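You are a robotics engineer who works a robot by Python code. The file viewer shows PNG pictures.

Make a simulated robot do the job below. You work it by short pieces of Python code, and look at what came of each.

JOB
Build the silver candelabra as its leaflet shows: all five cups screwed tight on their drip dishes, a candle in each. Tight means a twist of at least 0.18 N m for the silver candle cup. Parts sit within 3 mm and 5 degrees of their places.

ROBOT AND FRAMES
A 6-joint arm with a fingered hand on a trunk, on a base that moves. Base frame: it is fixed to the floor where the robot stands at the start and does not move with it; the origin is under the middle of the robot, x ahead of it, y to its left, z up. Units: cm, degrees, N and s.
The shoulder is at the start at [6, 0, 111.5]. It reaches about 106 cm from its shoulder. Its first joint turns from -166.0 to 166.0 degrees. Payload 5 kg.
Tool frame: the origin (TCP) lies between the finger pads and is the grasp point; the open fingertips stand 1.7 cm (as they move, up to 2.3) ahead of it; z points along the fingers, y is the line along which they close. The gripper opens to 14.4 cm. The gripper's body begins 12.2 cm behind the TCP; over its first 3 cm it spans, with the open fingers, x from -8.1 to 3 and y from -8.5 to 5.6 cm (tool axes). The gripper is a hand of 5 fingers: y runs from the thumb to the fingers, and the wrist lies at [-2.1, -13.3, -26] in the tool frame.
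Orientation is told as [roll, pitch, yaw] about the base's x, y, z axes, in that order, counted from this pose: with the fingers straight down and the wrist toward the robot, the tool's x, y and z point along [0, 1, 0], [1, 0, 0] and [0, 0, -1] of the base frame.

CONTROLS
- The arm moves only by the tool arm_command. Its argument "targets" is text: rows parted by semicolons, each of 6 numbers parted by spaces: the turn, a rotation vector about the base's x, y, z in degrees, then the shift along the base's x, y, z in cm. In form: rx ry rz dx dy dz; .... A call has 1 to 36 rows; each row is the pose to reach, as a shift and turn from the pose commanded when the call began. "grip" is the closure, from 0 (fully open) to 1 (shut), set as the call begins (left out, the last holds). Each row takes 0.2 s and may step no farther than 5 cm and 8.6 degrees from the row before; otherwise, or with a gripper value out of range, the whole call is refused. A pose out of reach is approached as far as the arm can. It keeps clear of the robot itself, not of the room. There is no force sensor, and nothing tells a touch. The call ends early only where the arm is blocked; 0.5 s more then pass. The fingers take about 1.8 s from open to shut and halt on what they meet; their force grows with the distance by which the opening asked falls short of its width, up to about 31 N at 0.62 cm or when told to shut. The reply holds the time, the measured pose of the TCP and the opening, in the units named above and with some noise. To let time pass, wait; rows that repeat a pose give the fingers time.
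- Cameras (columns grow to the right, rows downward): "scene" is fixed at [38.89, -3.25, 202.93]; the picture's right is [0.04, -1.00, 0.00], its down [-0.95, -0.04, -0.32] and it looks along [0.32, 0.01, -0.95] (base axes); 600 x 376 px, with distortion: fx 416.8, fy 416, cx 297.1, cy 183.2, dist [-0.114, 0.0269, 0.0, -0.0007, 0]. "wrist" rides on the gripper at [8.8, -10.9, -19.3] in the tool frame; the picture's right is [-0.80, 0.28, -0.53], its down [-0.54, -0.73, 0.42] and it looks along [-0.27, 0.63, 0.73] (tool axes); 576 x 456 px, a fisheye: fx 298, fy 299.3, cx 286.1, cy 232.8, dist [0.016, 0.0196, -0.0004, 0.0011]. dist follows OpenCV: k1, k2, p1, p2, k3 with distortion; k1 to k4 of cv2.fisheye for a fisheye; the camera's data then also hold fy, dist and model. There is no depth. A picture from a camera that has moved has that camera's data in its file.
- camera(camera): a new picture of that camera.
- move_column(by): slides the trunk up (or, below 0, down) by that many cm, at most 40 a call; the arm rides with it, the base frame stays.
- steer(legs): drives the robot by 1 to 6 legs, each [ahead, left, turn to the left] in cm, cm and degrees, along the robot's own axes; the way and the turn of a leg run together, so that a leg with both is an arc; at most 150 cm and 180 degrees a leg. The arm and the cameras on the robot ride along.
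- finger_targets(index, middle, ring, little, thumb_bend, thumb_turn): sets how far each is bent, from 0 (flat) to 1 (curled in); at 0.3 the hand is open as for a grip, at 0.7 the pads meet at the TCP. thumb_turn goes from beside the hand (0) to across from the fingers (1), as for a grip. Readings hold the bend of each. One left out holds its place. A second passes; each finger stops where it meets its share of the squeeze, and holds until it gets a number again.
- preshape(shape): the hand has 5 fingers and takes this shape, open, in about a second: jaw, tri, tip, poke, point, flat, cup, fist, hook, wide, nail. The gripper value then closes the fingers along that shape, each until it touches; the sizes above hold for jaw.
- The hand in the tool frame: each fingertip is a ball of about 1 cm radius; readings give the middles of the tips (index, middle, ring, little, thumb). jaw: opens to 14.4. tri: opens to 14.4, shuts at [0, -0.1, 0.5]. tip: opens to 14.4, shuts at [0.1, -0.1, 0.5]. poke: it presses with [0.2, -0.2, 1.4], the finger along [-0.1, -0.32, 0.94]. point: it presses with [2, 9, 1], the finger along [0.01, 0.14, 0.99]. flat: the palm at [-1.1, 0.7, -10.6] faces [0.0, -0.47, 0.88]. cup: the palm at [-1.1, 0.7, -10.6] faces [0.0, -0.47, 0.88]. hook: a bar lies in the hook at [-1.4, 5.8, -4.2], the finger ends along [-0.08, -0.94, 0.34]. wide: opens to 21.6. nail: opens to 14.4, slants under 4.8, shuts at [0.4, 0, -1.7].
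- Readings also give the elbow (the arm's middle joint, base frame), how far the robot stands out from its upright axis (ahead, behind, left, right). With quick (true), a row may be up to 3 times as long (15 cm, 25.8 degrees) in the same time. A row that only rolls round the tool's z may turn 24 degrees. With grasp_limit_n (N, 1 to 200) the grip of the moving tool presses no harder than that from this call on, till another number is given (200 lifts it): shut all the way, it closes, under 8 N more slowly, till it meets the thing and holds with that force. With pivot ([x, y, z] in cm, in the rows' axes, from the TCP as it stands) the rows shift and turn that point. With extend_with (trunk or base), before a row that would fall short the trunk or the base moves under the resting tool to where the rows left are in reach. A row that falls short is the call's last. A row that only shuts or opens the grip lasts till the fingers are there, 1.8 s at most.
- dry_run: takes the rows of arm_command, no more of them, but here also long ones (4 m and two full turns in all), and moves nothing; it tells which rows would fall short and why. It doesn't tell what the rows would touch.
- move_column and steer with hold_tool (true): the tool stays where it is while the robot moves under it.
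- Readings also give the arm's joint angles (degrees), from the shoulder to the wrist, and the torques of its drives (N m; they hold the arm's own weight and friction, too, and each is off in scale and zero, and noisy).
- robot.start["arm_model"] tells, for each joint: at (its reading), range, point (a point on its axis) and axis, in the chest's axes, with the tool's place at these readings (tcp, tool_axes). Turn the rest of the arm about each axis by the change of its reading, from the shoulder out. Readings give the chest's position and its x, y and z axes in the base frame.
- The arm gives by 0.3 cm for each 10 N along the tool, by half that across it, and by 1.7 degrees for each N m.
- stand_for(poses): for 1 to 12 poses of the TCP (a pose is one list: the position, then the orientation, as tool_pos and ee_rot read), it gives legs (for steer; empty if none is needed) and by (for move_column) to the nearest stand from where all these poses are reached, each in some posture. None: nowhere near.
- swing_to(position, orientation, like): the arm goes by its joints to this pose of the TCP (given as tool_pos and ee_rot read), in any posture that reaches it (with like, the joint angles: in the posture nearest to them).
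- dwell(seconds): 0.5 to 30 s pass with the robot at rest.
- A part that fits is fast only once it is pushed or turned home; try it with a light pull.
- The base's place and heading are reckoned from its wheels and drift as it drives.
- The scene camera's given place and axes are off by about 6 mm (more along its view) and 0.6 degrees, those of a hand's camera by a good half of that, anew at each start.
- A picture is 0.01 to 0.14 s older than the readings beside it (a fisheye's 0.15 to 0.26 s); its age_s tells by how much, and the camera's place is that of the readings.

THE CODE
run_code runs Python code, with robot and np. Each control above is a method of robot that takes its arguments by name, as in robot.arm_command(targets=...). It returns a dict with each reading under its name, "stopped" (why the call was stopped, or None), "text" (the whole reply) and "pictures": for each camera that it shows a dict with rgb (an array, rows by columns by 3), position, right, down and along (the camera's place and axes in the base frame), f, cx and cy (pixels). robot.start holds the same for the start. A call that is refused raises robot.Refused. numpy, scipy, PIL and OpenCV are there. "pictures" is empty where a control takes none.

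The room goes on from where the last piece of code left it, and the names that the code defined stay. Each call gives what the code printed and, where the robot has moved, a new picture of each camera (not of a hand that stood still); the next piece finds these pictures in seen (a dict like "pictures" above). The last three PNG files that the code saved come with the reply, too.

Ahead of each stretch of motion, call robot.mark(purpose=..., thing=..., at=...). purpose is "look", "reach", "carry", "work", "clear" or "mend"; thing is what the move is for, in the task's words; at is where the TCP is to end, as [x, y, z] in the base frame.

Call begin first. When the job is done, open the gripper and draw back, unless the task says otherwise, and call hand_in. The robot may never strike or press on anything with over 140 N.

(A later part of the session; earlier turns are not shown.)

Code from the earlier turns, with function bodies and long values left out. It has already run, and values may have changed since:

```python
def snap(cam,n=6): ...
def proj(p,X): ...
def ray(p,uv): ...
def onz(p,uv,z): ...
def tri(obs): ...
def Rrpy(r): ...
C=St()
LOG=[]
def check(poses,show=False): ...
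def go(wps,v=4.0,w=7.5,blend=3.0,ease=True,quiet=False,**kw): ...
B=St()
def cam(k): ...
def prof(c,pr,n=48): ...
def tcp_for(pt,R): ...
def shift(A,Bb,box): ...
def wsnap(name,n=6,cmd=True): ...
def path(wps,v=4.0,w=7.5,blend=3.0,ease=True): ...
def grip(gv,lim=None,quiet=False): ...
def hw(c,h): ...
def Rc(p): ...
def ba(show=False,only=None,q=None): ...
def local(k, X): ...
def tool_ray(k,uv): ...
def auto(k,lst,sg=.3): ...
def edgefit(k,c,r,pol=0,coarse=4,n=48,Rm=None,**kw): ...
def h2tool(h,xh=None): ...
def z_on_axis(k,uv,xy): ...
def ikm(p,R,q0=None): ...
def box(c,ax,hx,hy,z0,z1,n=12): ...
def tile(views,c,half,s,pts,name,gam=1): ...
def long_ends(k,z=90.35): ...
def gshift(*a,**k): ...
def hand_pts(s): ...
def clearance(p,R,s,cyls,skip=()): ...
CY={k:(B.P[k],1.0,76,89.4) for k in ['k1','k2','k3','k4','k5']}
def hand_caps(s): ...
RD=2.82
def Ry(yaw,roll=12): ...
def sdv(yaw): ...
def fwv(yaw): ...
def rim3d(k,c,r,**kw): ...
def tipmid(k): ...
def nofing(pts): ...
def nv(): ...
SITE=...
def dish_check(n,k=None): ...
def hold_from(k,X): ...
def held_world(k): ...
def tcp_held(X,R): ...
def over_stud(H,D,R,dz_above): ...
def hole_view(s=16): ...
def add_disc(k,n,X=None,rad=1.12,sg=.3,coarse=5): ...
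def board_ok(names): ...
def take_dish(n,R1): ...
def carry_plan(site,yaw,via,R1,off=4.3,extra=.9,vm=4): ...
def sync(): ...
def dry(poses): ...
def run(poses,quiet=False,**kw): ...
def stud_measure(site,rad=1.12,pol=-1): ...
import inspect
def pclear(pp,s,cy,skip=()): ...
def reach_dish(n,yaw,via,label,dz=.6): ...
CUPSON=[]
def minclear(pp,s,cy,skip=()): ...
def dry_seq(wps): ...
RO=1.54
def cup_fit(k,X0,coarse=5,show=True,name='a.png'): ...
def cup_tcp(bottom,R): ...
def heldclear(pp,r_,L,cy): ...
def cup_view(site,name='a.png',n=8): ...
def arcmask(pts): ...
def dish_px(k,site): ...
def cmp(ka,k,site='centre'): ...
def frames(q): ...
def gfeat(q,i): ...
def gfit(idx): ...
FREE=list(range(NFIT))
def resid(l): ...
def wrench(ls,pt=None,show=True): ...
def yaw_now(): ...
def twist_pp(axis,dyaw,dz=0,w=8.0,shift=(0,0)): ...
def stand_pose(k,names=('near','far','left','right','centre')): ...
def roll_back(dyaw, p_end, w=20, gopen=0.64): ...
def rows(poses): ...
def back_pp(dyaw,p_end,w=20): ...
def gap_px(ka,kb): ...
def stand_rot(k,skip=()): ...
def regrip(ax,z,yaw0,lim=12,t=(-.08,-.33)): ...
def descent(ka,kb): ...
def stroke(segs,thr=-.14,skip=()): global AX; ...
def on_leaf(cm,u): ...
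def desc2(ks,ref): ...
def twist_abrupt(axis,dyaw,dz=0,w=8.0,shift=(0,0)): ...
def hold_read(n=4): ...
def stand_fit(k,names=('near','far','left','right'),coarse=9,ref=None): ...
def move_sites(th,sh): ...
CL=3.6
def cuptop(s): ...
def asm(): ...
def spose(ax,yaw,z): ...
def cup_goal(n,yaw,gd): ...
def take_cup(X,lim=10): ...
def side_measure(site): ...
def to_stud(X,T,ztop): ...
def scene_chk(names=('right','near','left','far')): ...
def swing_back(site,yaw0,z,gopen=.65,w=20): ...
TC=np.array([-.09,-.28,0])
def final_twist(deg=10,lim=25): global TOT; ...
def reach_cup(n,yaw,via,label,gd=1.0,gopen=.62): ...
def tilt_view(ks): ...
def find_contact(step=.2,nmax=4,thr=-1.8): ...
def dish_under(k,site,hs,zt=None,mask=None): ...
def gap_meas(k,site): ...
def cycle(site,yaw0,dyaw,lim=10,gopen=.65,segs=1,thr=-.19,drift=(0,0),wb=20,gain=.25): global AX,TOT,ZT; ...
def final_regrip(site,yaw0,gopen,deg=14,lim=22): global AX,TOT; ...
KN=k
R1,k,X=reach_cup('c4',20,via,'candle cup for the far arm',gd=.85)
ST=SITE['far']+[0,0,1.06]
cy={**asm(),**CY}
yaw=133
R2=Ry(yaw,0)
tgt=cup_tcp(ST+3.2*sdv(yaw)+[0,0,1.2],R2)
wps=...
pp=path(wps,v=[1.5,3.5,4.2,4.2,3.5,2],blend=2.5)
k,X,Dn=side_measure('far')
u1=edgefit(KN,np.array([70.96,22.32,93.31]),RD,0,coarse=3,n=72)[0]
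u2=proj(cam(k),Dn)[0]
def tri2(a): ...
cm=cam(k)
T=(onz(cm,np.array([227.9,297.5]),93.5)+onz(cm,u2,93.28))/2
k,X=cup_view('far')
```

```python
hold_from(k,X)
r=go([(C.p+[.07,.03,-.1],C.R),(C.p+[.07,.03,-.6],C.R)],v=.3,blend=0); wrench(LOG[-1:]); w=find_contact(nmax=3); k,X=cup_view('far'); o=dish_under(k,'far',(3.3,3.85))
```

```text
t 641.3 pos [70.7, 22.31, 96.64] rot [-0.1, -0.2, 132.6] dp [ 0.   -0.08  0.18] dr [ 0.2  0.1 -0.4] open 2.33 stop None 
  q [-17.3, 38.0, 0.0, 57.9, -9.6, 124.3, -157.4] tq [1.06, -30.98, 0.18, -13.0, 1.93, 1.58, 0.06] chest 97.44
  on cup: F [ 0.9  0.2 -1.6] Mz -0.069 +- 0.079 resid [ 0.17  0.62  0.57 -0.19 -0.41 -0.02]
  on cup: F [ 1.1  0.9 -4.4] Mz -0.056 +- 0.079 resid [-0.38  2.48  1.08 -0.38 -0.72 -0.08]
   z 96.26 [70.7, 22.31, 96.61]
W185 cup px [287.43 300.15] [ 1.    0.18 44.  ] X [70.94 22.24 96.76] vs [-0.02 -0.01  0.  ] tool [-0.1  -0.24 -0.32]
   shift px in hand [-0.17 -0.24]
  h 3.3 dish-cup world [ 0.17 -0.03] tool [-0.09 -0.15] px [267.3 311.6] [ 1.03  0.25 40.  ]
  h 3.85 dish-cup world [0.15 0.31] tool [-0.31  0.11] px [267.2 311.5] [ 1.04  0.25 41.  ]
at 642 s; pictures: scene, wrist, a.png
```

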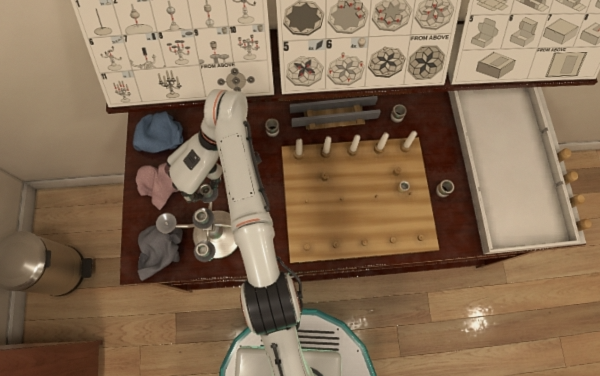

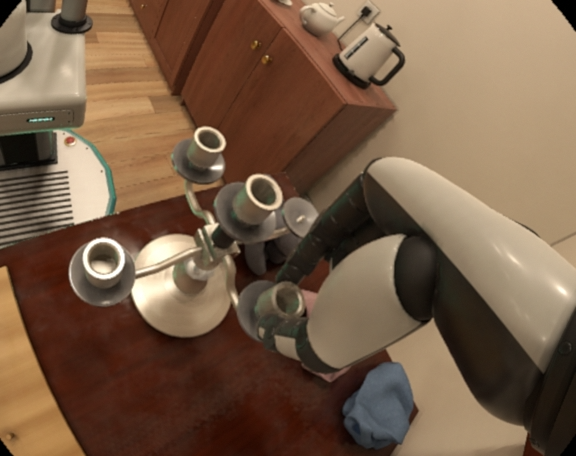

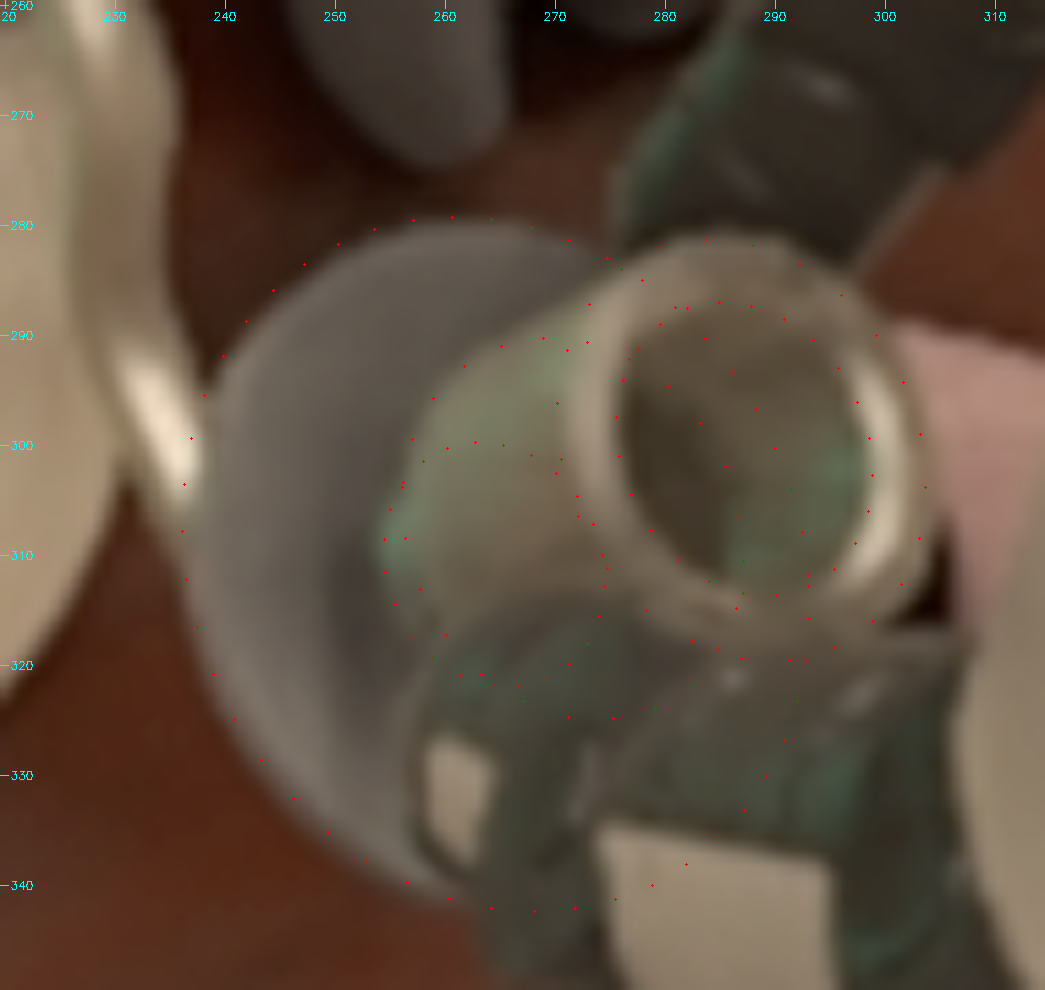

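```python
AX=C.p+C.R@np.array([-.09,-.27,0]); print(AX); SITE['far']=np.r_[AX[:2],92.4]
cy={k_:v for k_,v in asm().items() if 'far' not in k_}
print([clearance(*spose(AX,y,96.1),3.25,cy) for y in (139,37,34)])
robot.mark(purpose='work',thing='candle cup on the far arm',at=C.p.tolist())
pp=twist_pp(AX,-96,.2,w=8.5)
for i in range(1,7): pp[-i]=(pp[-i][0]+[0,0,.24*(7-i)/6],pp[-i][1])
TOT=96; r=run(pp); w=wrench(LOG[-1:]); k,X=cup_view('far'); GZ=.34; gap_meas(k,'far'); gap_meas('W185','far')
```

```text
[70.94825095 22.25363905 96.26399266]
[(np.float64(1.29), 'd_centre', 0), (np.float64(0.81), 'd_centre', 10), (np.float64(0.59), 'd_centre', 10)]
t 645.0 pos [71.06, 22.4, 96.62] rot [0.1, -0.2, 36.7] dp [-0.05 -0.09 -0.08] dr [ 0.2 -0.1 -0.3] open 2.29 stop None 
  q [-23.1, 5.2, 0.0, 103.9, 3.8, 41.0, -33.2] tq [3.3, -24.3, 0.12, -17.07, -0.15, -2.35, -0.21] chest 97.47
  on cup: F [ 0.9 -3.9  2.7] Mz 0.089 +- 0.078 resid [ 2.41 -1.88 -0.73 -0.67 -0.56 -0.29]
W186 cup px [286.81 300.31] [ 1.01  0.16 38.  ] X [70.85 22.22 96.98] vs [-0.06  0.04  0.  ] tool [-0.06 -0.28 -0.32]
   shift px in hand [-0.79 -0.08]
   W186 cup over dish 3.13 (miss 1.2, 0.26) cup px [286.8 300.3] tool [-0.05 -0.29]
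   W185 cup over dish 3.28 (miss 2.7, 0.24) cup px [287.4 300.1] tool [-0.09 -0.25]
at 645 s; pictures: scene, wrist, a.png
```

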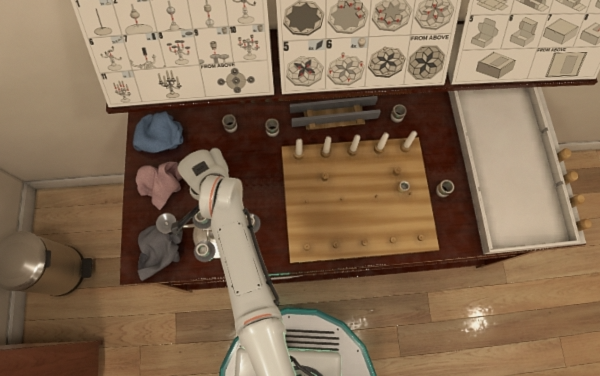

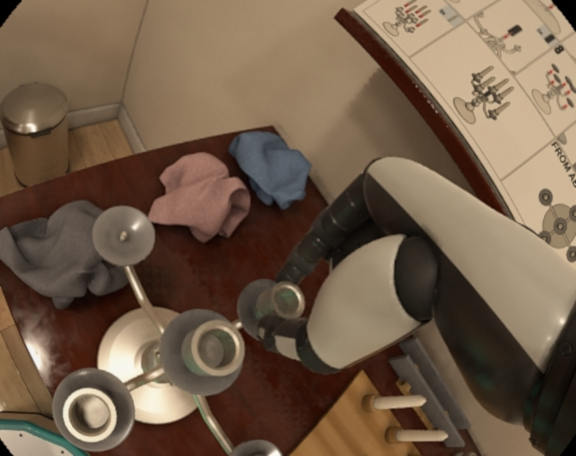

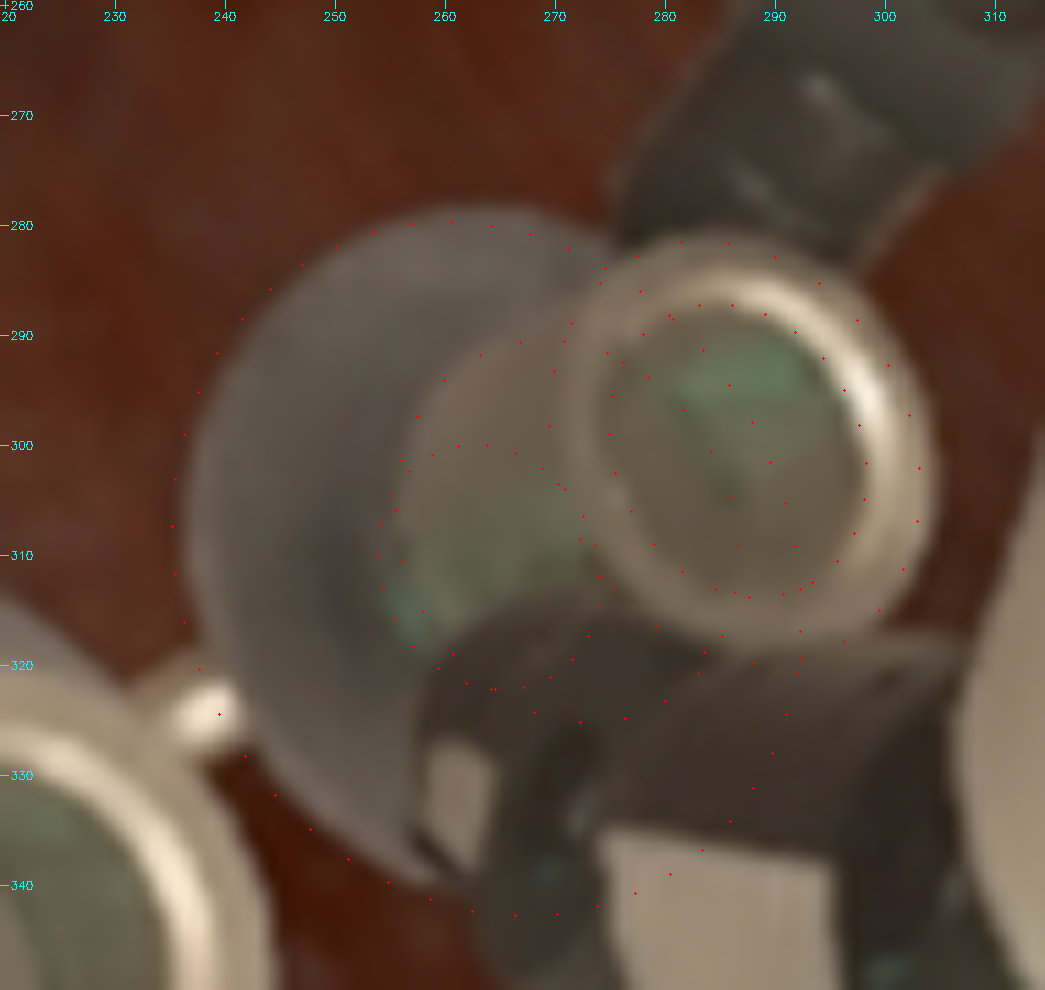

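```python
ZT=96.85; GZ=.36; GM,SD=gfit(FREE)
for i in range(6):
    h,w,hit=cycle('far',139,102,gopen=.7,drift=(-.03,.14),wb=16,thr=-.25)
    if hit or np.hypot(*w[:2])>5: break
print(AX)
```

```text
W187 cup over dish 3.28 (miss 2.7, 0.21) cup px [285.6 301.1] tool [ 0.03 -0.42]
  on cup: F [ 4.   0.5 -0.4] Mz -0.073 +- 0.074 resid [ 0.36  0.08 -1.19 -0.31 -0.99  0.01]
TOT 198 t 654.0
   W188 cup over dish 3.26 (miss 2.3, 0.24) cup px [286.3 300.4] tool [ 0.   -0.33]
  on cup: F [3.9 1.8 0.2] Mz 0.031 +- 0.074 resid [ 0.1   0.17 -2.05  0.05 -0.95 -0.  ]
TOT 300 t 662.8
   W189 cup over dish 3.24 (miss 2.4, 0.23) cup px [287.6 300.8] tool [-0.11 -0.31]
  on cup: F [ 1.  -0.3 -0.4] Mz -0.060 +- 0.074 resid [ 0.84  0.67 -0.39 -0.09 -0.16 -0.  ]
TOT 402 t 671.7
   W190 cup over dish 3.21 (miss 2.3, 0.23) cup px [287.1 299.5] tool [-0.04 -0.22]
  on cup: F [ 3.7 -2.8 -0. ] Mz -0.100 +- 0.074 resid [ 2.78  0.17 -0.93 -0.78 -0.94 -0.16]
TOT 504 t 680.7
   W191 cup over dish 3.27 (miss 1.6, 0.22) cup px [287.3 300.6] tool [-0.08 -0.3 ]
  on cup: F [ 3.  -1.2 -0.2] Mz -0.077 +- 0.074 resid [ 1.67  0.63 -1.23 -0.45 -0.7  -0.07]
TOT 606 t 689.7
   W192 cup over dish 3.17 (miss 2.1, 0.25) cup px [286.3 299.7] tool [ 0.02 -0.28]
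  on cup: F [ 1.4 -0.7 -2.9] Mz -0.029 +- 0.074 resid [ 0.86  1.95  1.   -0.35 -0.09 -0.08]
TOT 708 t 698.4
[70.92196186 22.1568821  96.26399266]
at 698 s; pictures: scene, wrist
```

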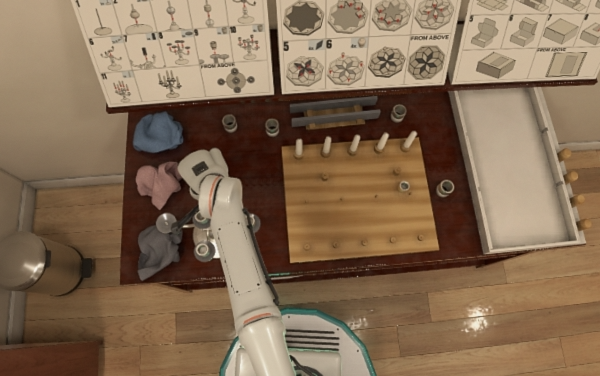

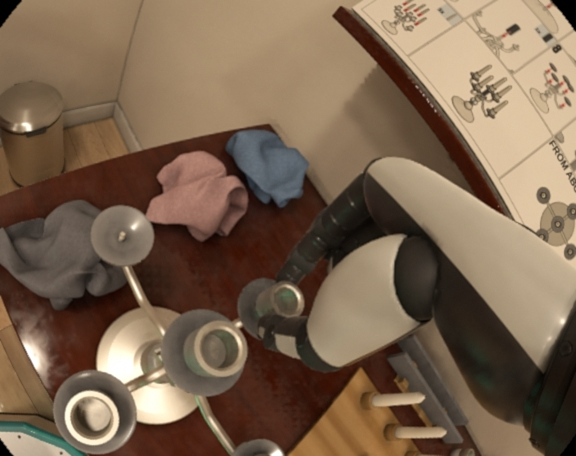

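```python
for i in range(7):
    h,w,hit=cycle('far',139,102,gopen=.7,drift=(-.12,.16),wb=16,thr=-.22)
    if hit or np.hypot(*w[:2])>5: break
print(AX); k,X=cup_view('far')
```

```text
W193 cup over dish 3.20 (miss 1.9, 0.23) cup px [287.3 300.7] tool [-0.09 -0.31]
  on cup: F [ 0.6 -2.2  1.9] Mz -0.000 +- 0.074 resid [ 1.12 -0.92 -1.06 -0.48 -0.34 -0.11]
TOT 810 t 707.0
   W194 cup over dish 3.14 (miss 1.9, 0.21) cup px [286.8 300.3] tool [-0.04 -0.3 ]
  on cup: F [ 2.1 -3.6 -0.5] Mz -0.026 +- 0.074 resid [ 2.41  0.41 -0.02 -0.91 -0.56 -0.23]
TOT 912 t 715.6
   W195 cup over dish 3.13 (miss 1.9, 0.22) cup px [286.7 300.4] tool [-0.04 -0.31]
  on cup: F [-0.7 -3.6 -0.9] Mz -0.097 +- 0.074 resid [ 1.79  0.7   1.07 -0.7   0.2  -0.12]
TOT 1014 t 724.0
   W196 cup over dish 3.15 (miss 1.7, 0.22) cup px [287.6 301. ] tool [-0.12 -0.31]
  on cup: F [ 0.8 -2.8 -0.3] Mz -0.107 +- 0.074 resid [ 1.55  0.01  0.46 -0.66 -0.24 -0.09]
TOT 1116 t 732.6
   W197 cup over dish 3.14 (miss 1.6, 0.23) cup px [287.8 300.9] tool [-0.13 -0.3 ]
  on cup: F [-0.1  0.4  0.3] Mz -0.055 +- 0.074 resid [ 0.21  0.6  -0.82  0.15  0.11  0.07]
TOT 1218 t 741.2
   W198 cup over dish 3.07 (miss 1.6, 0.21) cup px [286.8 300.7] tool [-0.04 -0.33]
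  on cup: F [ 0.4 -1.6  0.9] Mz -0.063 +- 0.074 resid [ 0.72 -0.63 -0.37 -0.36 -0.22 -0.03]
TOT 1320 t 750.5
   W199 cup over dish 3.04 (miss 1.9, 0.19) cup px [286.8 300.1] tool [-0.03 -0.28]
  on cup: F [-0.6 -2.4  1.5] Mz 0.046 +- 0.074 resid [ 1.59 -0.73 -0.26 -0.26  0.02 -0.15]
TOT 1422 t 759.1
[70.93729462 22.0993144  96.26399266]
W200 cup px [286.91 300.75] [ 1.01  0.17 36.  ] X [70.75 22.23 96.58] vs [-0.07  0.    0.  ] tool [-0.08 -0.31 -0.32]
   shift px in hand [-0.69  0.37]
at 759 s; pictures: scene, wrist, a.png
```

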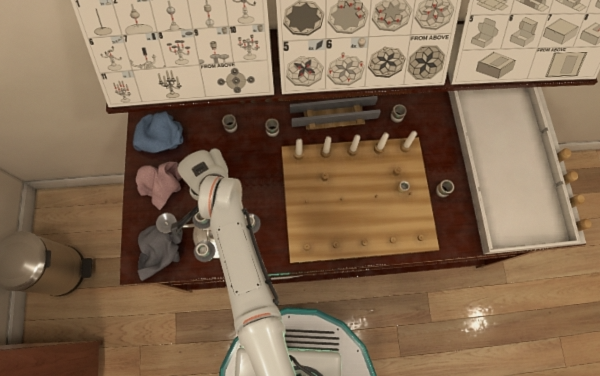

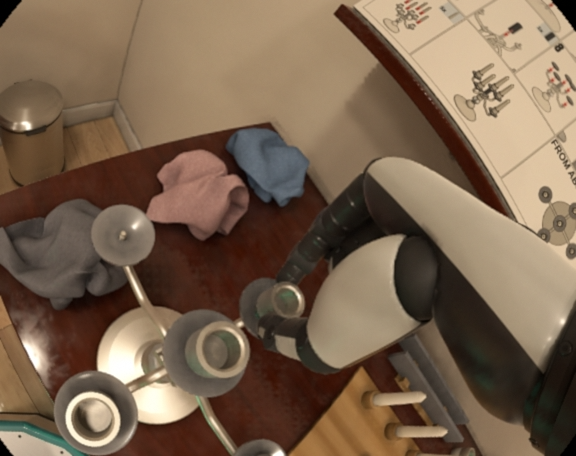

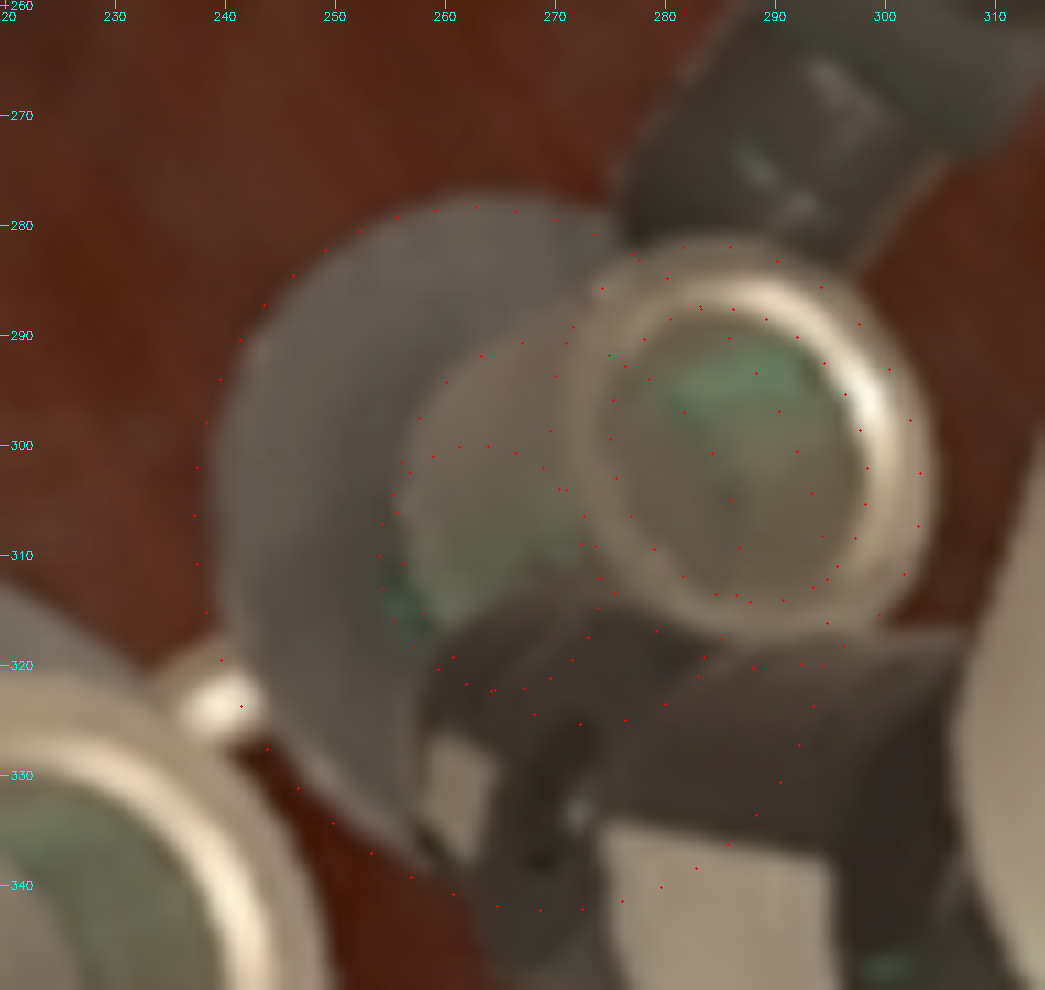

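```python
for i in range(3):
    h,w,hit=cycle('far',139,96,lim=22,gopen=.7,segs=2 if i==0 else 4,drift=(-.10,.2),wb=16,thr=-.16)
    if hit or np.hypot(*w[:2])>5.5: break
k,X=cup_view('far'); print(LOG[-1]['fingertips'][0],LOG[-1]['fingertips'][4],yaw_now(),C.R.T@w[:3])
```

```text
W201 cup over dish 3.07 (miss 1.4, 0.22) cup px [287.5 300.3] tool [-0.1  -0.26]
  on cup: F [ 1.3 -0.6 -0.4] Mz 0.069 +- 0.067 resid [ 0.65  0.39 -0.3  -0.26 -0.38 -0.14]
  on cup: F [ 5.2 -3.1 -0. ] Mz -0.207 +- 0.073 resid [ 3.19  0.1  -1.51 -0.95 -1.49 -0.14]
[-0.21, -0.2, -0.31]
  on cup: F [ 4.4 -4.1  0.9] Mz -0.252 +- 0.052 resid [ 3.4  -0.41 -1.64 -1.08 -1.38 -0.13]
TOT 1518 t 769.0
W202 cup px [289.05 303.3 ] [ 1.01  0.16 28.  ] X [70.84 22.09 96.57] vs [ 0.02 -0.25  0.  ] tool [-0.32 -0.41 -0.32]
   shift px in hand [1.45 2.91]
[0.08, 1.84, 0.49] [0.0, -2.5, 0.36] 42.99999999999999 [-6.01200644  0.4631959  -0.93408382]
at 770 s; pictures: scene, wrist, a.png
```

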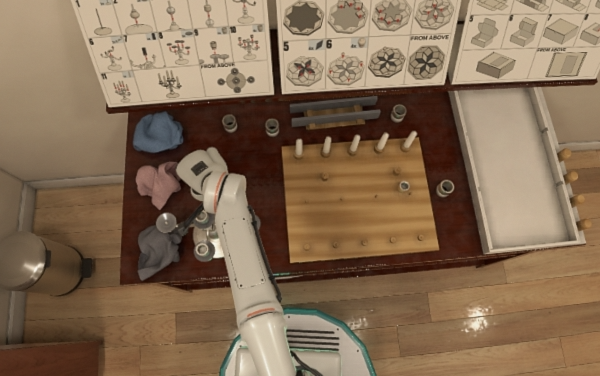

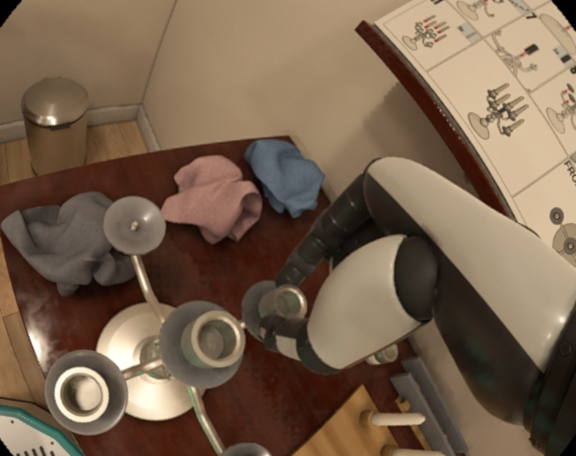

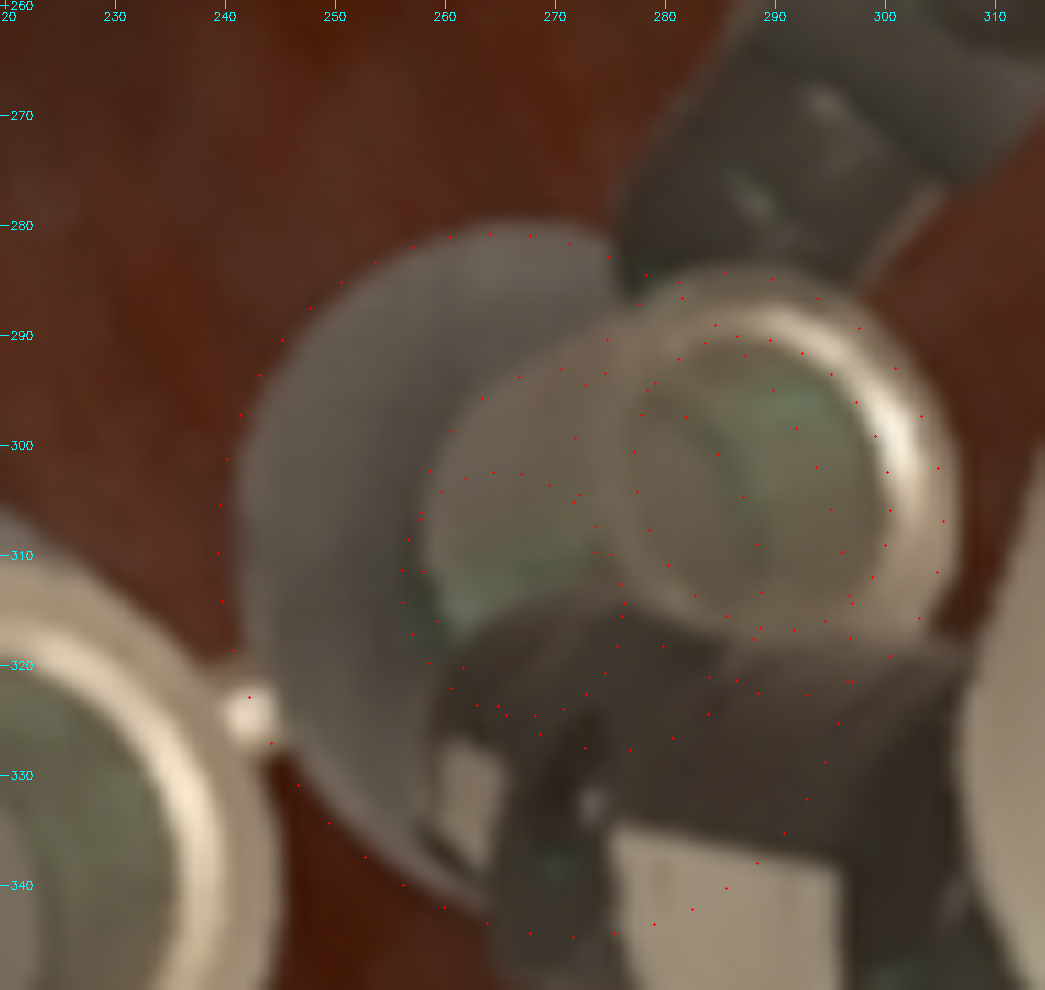

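```python
a=C.p+C.R@np.array([-.1,-.35,0]); sh=C.R[:2,0]*.2
r=run(twist_pp(a,-7,0,w=3.5,shift=sh)); TOT+=7; w=hold_read(3); print(r['fingertips'][0],r['fingertips'][4],C.R.T@w[:3]); k,X=cup_view('far')
```

```text
t 771.0 pos [70.88, 22.83, 96.26] rot [-0.1, -0.1, 35.9] dp [0.01 0.15 0.09] dr [-0.  -0.1 -0.1] open 2.29 stop None 
  q [-23.9, 5.3, 0.0, 104.2, 2.1, 40.3, -30.4] tq [3.72, -22.97, 0.26, -16.93, -0.46, -2.11, 0.05] chest 97.53
[-0.3, -0.26, -0.38, -0.2]
  on cup: F [ 0.5 -4.3  2.4] Mz -0.293 +- 0.049 resid [ 2.57 -1.2  -0.92 -0.76 -0.31  0.  ]
[0.13, 1.95, 0.57] [-0.14, -2.43, 0.38] [-3.78515936 -2.11397771 -2.37058093]
W203 cup px [290.85 303.36] [ 1.    0.14 27.  ] X [70.88 22.14 96.54] vs [ 0.14 -0.33  0.  ] tool [-0.47 -0.33 -0.32]
   shift px in hand [3.25 2.98]
at 773 s; pictures: scene, wrist, a.png
```

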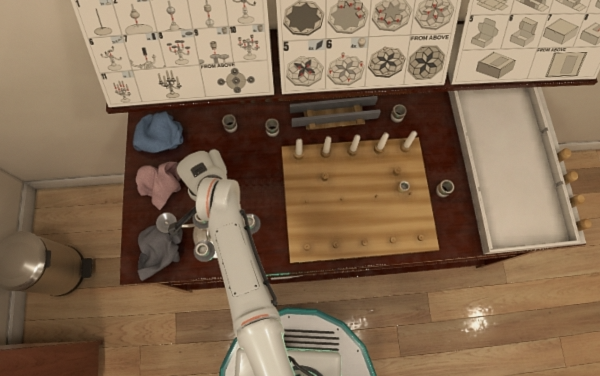

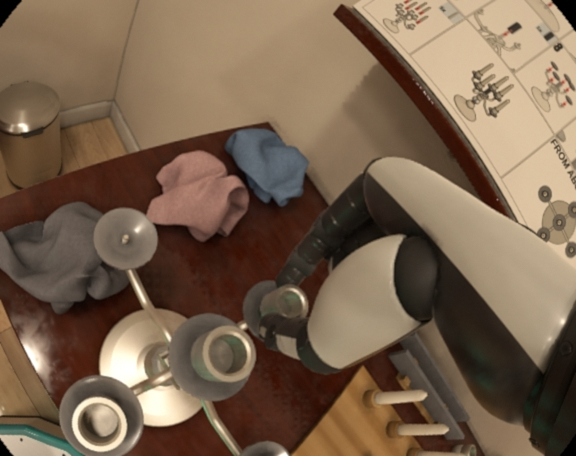

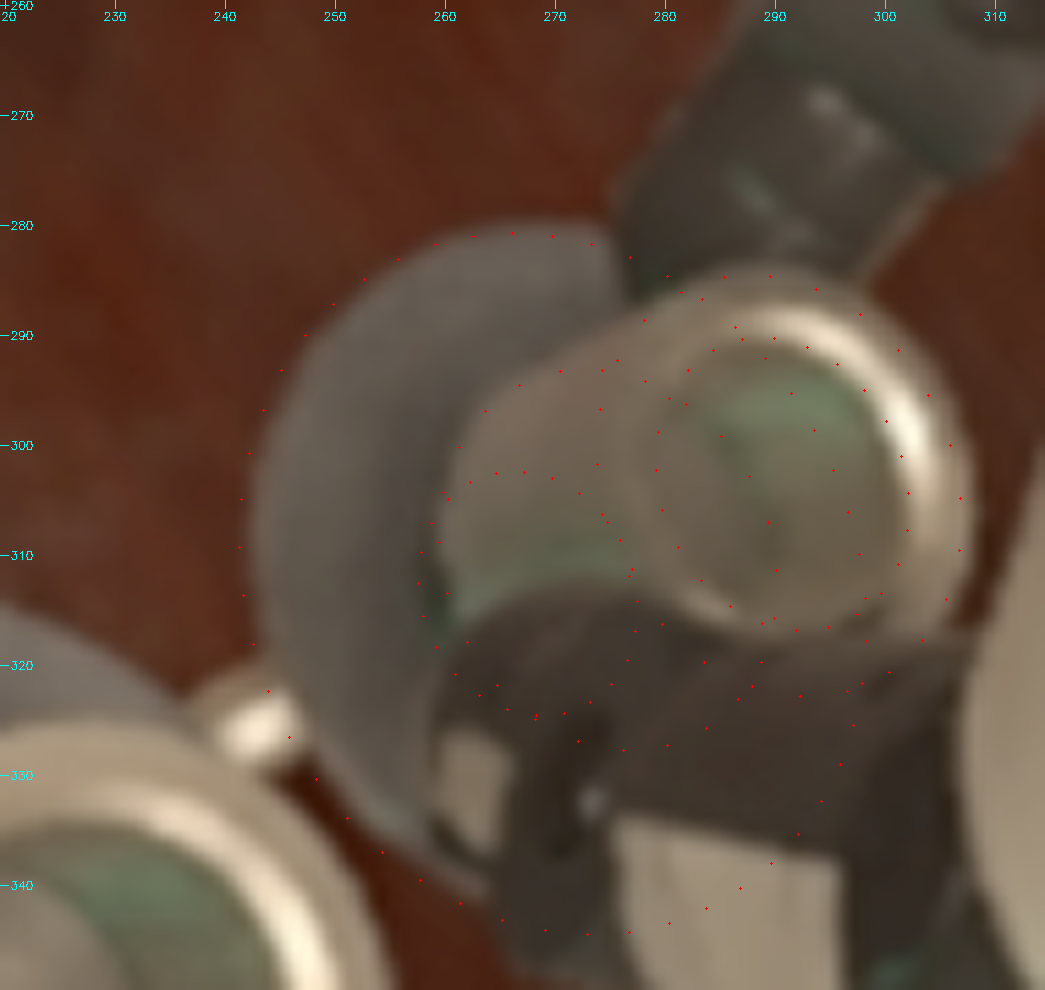

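```python
AX=np.array([70.88,22.1,0]); ZT=96.45
w=final_regrip('far',85,.68,deg=18,lim=24); print(C.R.T@w[:3]); k,X=cup_view('far')
```

```text
W204 cup over dish 2.94 (miss 1.6, 0.19) cup px [287.5 300.2] tool [-0.09 -0.26]
  on cup: F [0.1 0.1 1.2] Mz 0.091 +- 0.067 resid [-0.2  -1.44  0.01  0.14 -0.03 -0.08]
t 779.1 pos [70.67, 22.35, 96.09] rot [0.2, 0.1, 67.0] dp [-0.24 -0.02  0.  ] dr [-0.   0.2 -0. ] open 2.56 stop None 
  q [-17.0, 12.4, 0.0, 95.7, 19.5, 61.0, -83.9] tq [2.21, -25.41, -0.03, -17.56, 1.85, -0.92, 0.13] chest 97.53
[-0.21, -0.25, -0.34, -0.24]
  on cup: F [ 4.2 -1.7  2.3] Mz -0.283 +- 0.045 resid [ 2.23 -1.85 -2.11 -0.24 -1.38 -0.04]
[0.25, 2.03, 0.44] [-0.32, -2.47, 0.36]
[-4.53599671  0.05163824 -2.31890908]
W205 cup px [290.66 300.77] [ 1.    0.16 34.  ] X [71.01 22.11 96.46] vs [ 0.28 -0.    0.  ] tool [-0.38 -0.14 -0.32]
   shift px in hand [3.06 0.39]
at 781 s; pictures: scene, wrist, a.png
```

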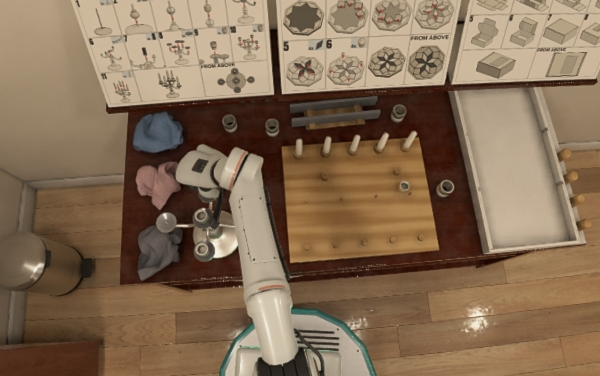

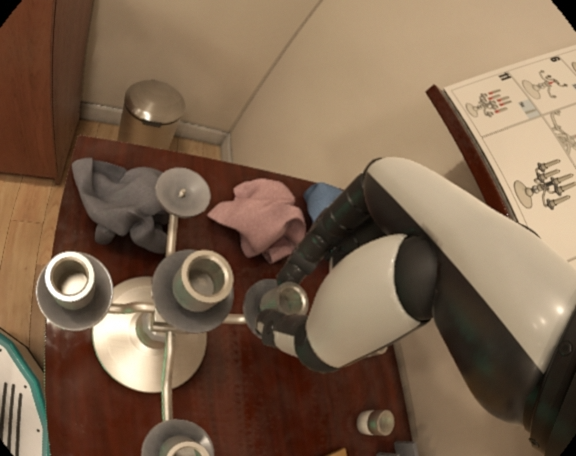

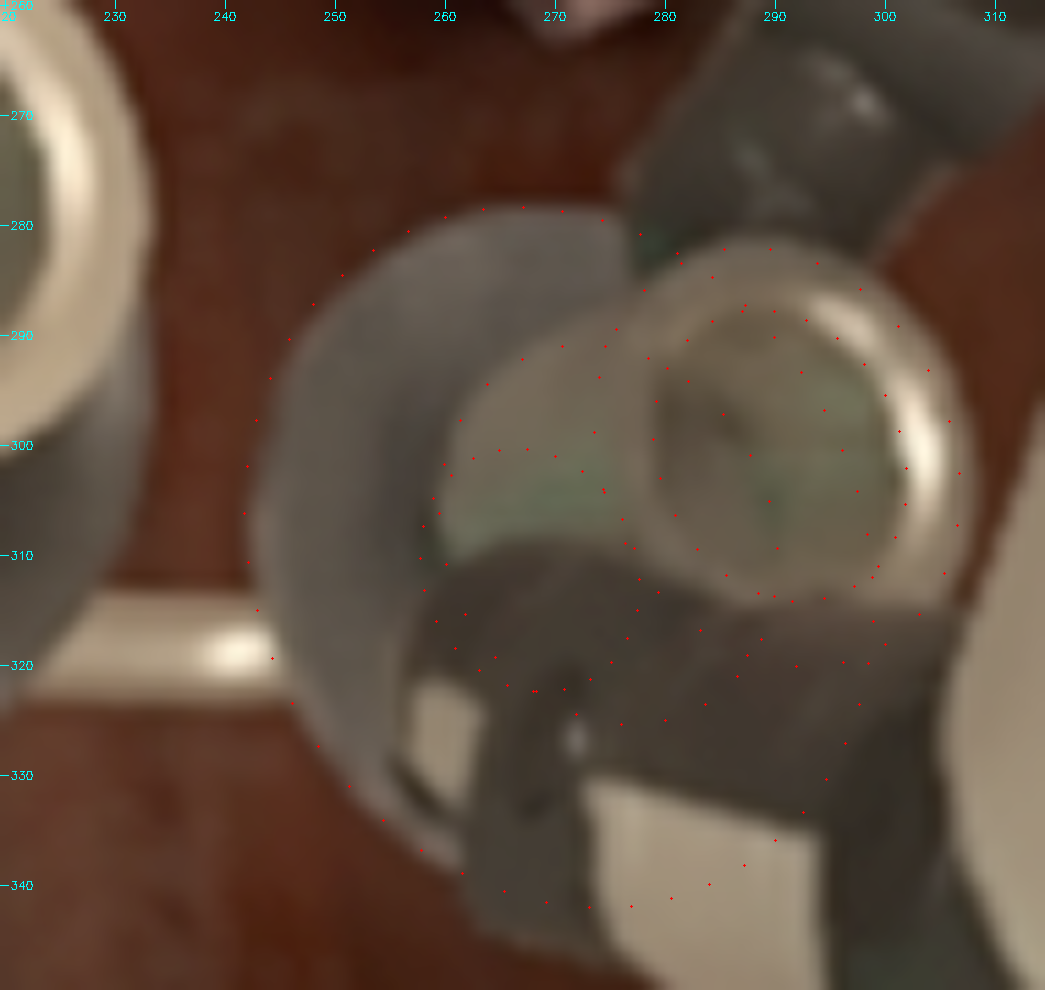

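```python
print(LOG[-1]['fingertips'][0],LOG[-1]['fingertips'][4])
free_iv=[(229,346),(372,456),(488,605),(644,767)]
rowsF=[]
for n,l in enumerate(LOG):
    if n in FREE or l['opening']>3: continue
    if any(a<=l['time']<=b for a,b in free_iv):
        w_=wrench([l],show=False); Rt=Rrpy(l['ee_rot']); rowsF.append(np.r_[Rt.T@w_[:3],w_[5],l['time']])
A=np.array(rowsF); print(len(A))
Xd=np.c_[np.ones(len(A)),A[:,0],A[:,1],A[:,2],np.hypot(A[:,0],A[:,1])]
c,res,_,_=np.linalg.lstsq(Xd,A[:,3],rcond=None); s=np.sqrt(res/(len(A)-5)); print('const,Fx,Fy,Fz,|F|',c.round(4),(s*np.sqrt(np.diag(np.linalg.inv(Xd.T@Xd)))).round(4),s)
for lo,hi in ((-7,-3.5),(-3.5,-1.5),(-1.5,1.5),(1.5,6)):
    m=(A[:,0]>=lo)&(A[:,0]<hi); print(lo,hi,m.sum(),A[m,0].mean().round(1),A[m,3].mean().round(3),(A[m,3].std()/np.sqrt(m.sum())).round(3))
```

```text
[0.09, 2.01, 0.46] [0.38, -2.2, 0.24]
109
const,Fx,Fy,Fz,|F| [-0.0104  0.0146  0.0051 -0.0113 -0.0002] [0.0107 0.0046 0.0039 0.004  0.0051] [0.06274454]
-7 -3.5 12 -4.5 -0.058 0.017
-3.5 -1.5 18 -2.3 -0.058 0.016
-1.5 1.5 72 -0.2 -0.011 0.008
1.5 6 7 2.2 0.016 0.028
at 781 s; pictures: none, as the robot has not moved
```

```python
def corr_tq(w): f=C.R.T@w[:3]; return w[5]-(-.0104+.0146*f[0]+.0051*f[1]-.0113*f[2])
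def tighten(site,yaw0,gopen,degs=(12,6),lim=26,gz=.62,tx=.12,goal=.31,open_first=True):
    global AX,TOT,GZ,TC
    GZ0,TC0=GZ,TC; GZ=gz; TC=np.array([tx,-.3,0])
    try:
        k,h,t,f=swing_back(site,yaw0,ZT-GZ,gopen,16)
        e=(t-TC)[:2]; d=C.R@np.r_[e,0]
        if np.linalg.norm(e)>.5: raise RuntimeError('cup off')
        if abs(e[0])>.1 or abs(e[1])>.2: run([(C.p+d*.9,C.R)],quiet=True); print('   recentred',d[:2].round(2))
        r=grip(1.0,lim,quiet=True); wrench(LOG[-1:])
        a=C.p+C.R@TC
        for deg in degs:
            r=run(twist_pp(a,-deg,0,w=5),quiet=True); TOT+=deg; w=hold_read(2); print('  corrected %.3f'%corr_tq(w),(C.R.T@w[:3]).round(1),LOG[-1]['fingertips'][0],LOG[-1]['fingertips'][4])
            if corr_tq(w)<-goal: break
    finally: GZ,TC=GZ0,TC0
    return w
AX=np.array([70.9,22.1,0])
w=tighten('far',105,.66,degs=(13,6)); k,X=cup_view('far')
```

```text
W206 cup over dish 3.00 (miss 1.5, 0.17) cup px [286.9 298.6] tool [ 0.12 -0.32]
  on cup: F [-0.  -0.8  2.1] Mz -0.026 +- 0.068 resid [ 0.69 -1.33 -0.56  0.1   0.13  0.04]
[-0.33, -0.31, -0.21]
  on cup: F [5.  0.3 1.3] Mz -0.288 +- 0.047 resid [ 1.56 -1.1  -1.98  0.15 -1.28 -0.06]
  corrected -0.219 [-5.   0.1 -1.3] [0.12, 2.01, 0.46] [-0.12, -2.49, 0.41]
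[-0.44, -0.4, -0.23]
  on cup: F [ 2.9  0.2 -0.3] Mz -0.362 +- 0.047 resid [ 1.01 -0.04 -0.78  0.01 -0.83  0.12]
  corrected -0.309 [-2.9  0.4  0.3] [0.12, 2.01, 0.46] [-0.11, -2.48, 0.46]
W207 cup px [288.41 299.23] [ 1.02  0.16 42.  ] X [71.22 22.19 96.22] vs [0.04 0.12 0.  ] tool [-0.16 -0.12 -0.32]
   shift px in hand [ 0.82 -1.15]
at 790 s; pictures: scene, wrist, a.png
```

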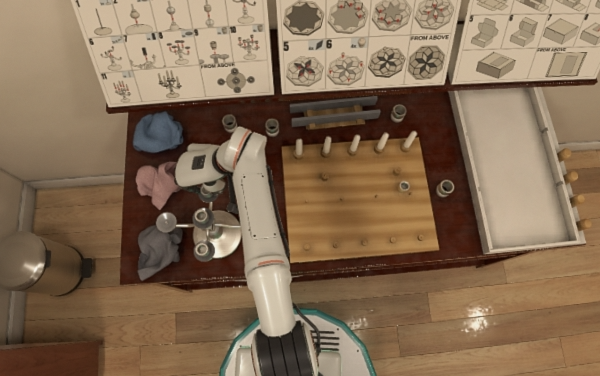

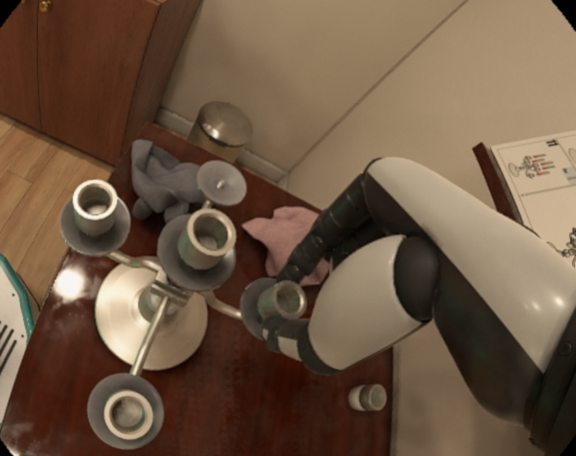

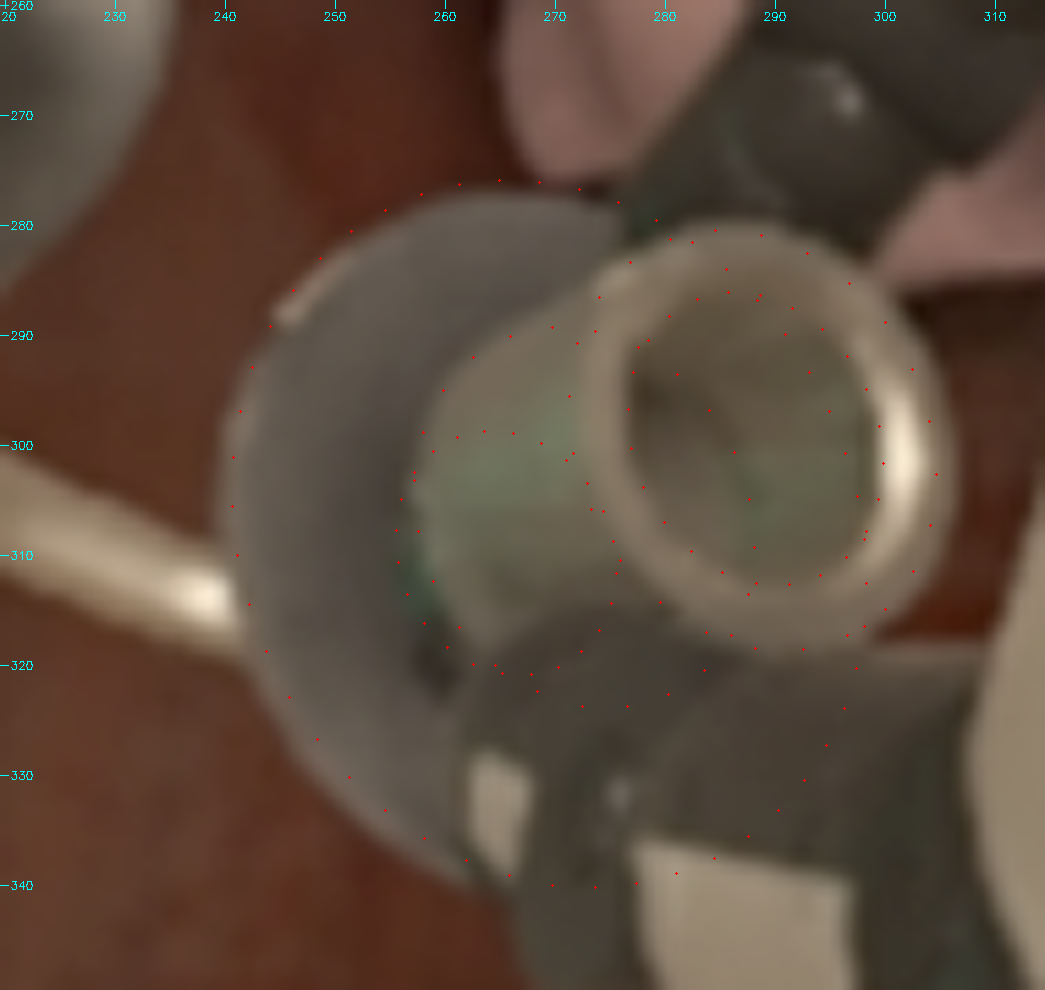

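```python
robot.mark(purpose='clear',thing='candle cup on the far arm',at=(C.p+[0,0,4]).tolist())
r=grip(.63,12); FREE.append(len(LOG)-1); CUPSON.append('far')
k=nv(); wsnap(k,8); GZ=.62; gap_meas(k,'far')
Xf,_=cup_fit(k,np.array([71.1,22.15,96.47]),show=False)
Xc,_=cup_fit(k,np.array([63.0,21.85,99.93]),coarse=8,name='a.png'); Xn,_=cup_fit(k,np.array([55.0,21.45,96.5]),coarse=8,show=False); Xr,_=cup_fit(k,np.array([63.7,10.3,94.25]),coarse=8,show=False)
AX=np.r_[Xc[:2],0]; R3=Ry(95,0); g=np.r_[Xc[:2],99.93-.62]-R3@np.array([.12,-.3,0])
pp=path([(C.p+[0,0,5.5],C.R),(g+[4,0,3.2],R3),(g+[0,0,2.6],R3),(g,R3)],v=[3,3,2.5,1.2],blend=1.2); check(pp,True)
SITE['centre'][:2]=Xc[:2]; SITE['far'][:2]=Xf[:2]
print(dry(pp)); pclear(pp,3.7,asm())
```

```text
t 791.8 pos [71.2, 22.33, 95.9] rot [0.0, 0.2, 86.0] dp [ 0.16 -0.06  0.07] dr [-0.2  0.   0. ] open 5.41 stop None 
  q [-15.3, 19.5, 0.0, 86.4, 16.5, 77.5, -106.2] tq [0.74, -26.75, 0.19, -14.45, 2.22, 0.62, 0.06] chest 97.53
   W208 cup over dish 2.96 (miss 1.6, 0.24) cup px [287.  297.9] tool [ 0.14 -0.26]
W208 cup px [286.94 297.88] [ 1.02  0.14 48.  ] X [70.98 22.1  96.47] vs [-0.12 -0.05  0.  ] tool [ 0.13 -0.25 -0.61]
W208 cup px [207.65 231.3 ] [ 1.05  0.29 46.  ] X [63.06 21.7  99.93] vs [ 0.06 -0.15  0.  ] tool [ 8.   -1.21 -4.08]
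W208 cup px [ 91.48 200.24] [ 1.05  0.24 48.  ] X [55.25 21.28 96.5 ] vs [ 0.25 -0.17  0.  ] tool [15.77 -2.17 -0.66]
W208 cup px [125.68 414.37] [ 1.08  0.27 45.  ] X [63.48 10.33 94.25] vs [-0.22  0.03  0.  ] tool [  6.79 -12.51   1.64]
check: rows 12 max step 5.8 end [ -17.   10.    0.   94.   14.   85. -114.] min|J6| 79.0 ok
(True, 'every row is in reach')
[(0, np.float64(0.91), 'c_far', 10), (1, np.float64(2.45), 'c_far', 10), (2, np.float64(4.25), 'c_far', 10), (3, np.float64(3.88), 'c_centre', 10), (4, np.float64(2.54), 'c_centre', 10), (5, np.float64(1.55), 'c_centre', 10), (6, np.float64(1.03), 'c_centre', 10), (7, np.float64(0.88), 'c_centre', 10), (8, np.float64(0.88), 'c_centre', 10), (9, np.float64(0.88), 'c_centre', 10), (10, np.float64(0.88), 'c_centre', 10), (11, np.float64(0.88), 'c_centre', 10)]
at 792 s; pictures: scene, wrist, a.png
```

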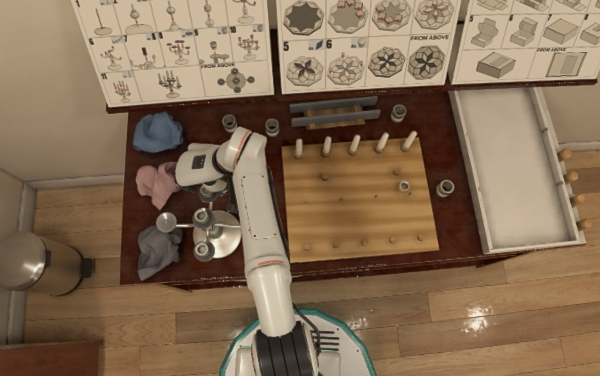

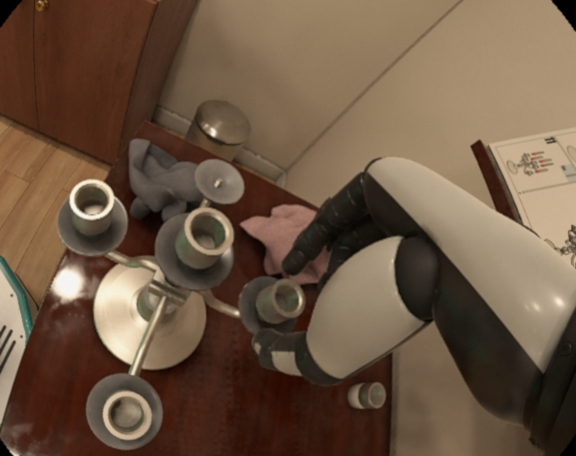

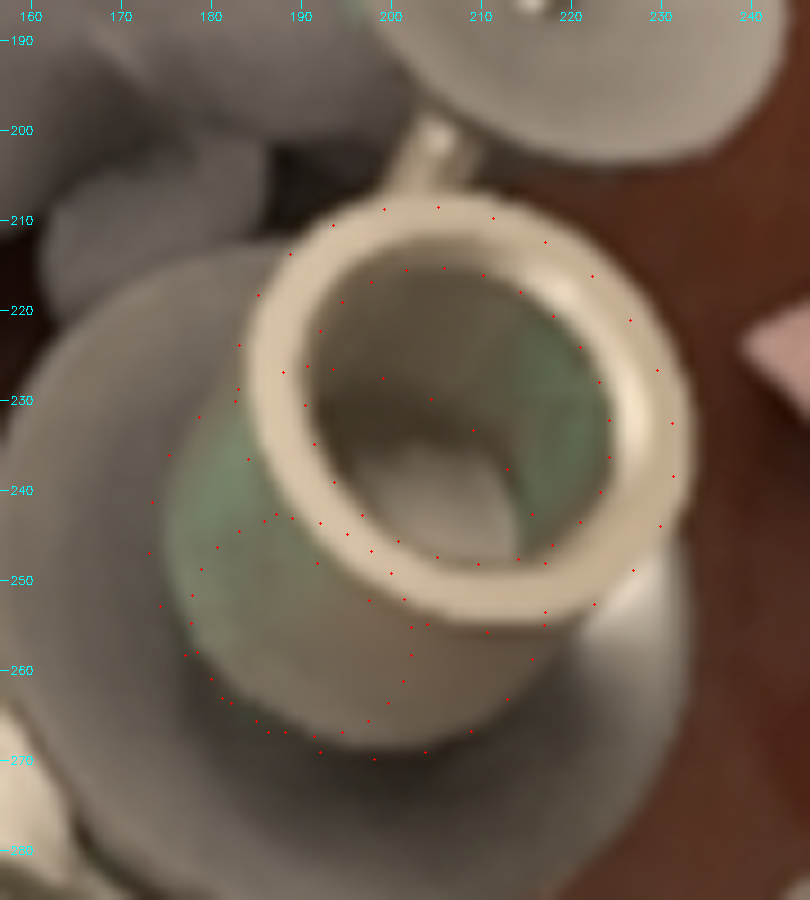

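```python
robot.mark(purpose='reach',thing='centre candle cup',at=g.tolist())
r=run(pp); FREE.append(len(LOG)-1); k=nv(); wsnap(k); h,t,f=gap_meas(k,'centre'); X,_=cup_fit(k,np.r_[Xc[:2],99.93])
SREF=snap('scene',6)
```

```text
t 794.5 pos [63.07, 21.95, 99.51] rot [0.0, 0.0, 94.9] dp [-0.09 -0.06  0.2 ] dr [ 0.   0.  -0.1] open 5.41 stop None 
  q [-17.0, 9.3, 0.0, 94.8, 13.9, 84.8, -113.6] tq [1.45, -22.37, -0.21, -14.75, 2.4, 0.8, -0.03] chest 97.53
   W209 cup over dish 2.91 (miss 0.6, 0.26) cup px [286.2 298. ] tool [ 0.2 -0.3]
W209 cup px [286.16 297.99] [ 1.03  0.2  47.  ] X [63.02 21.76 99.93] vs [-0.05  0.06  0.  ] tool [ 0.14 -0.23 -0.5 ]
at 795 s; pictures: scene, wrist, a.png
```

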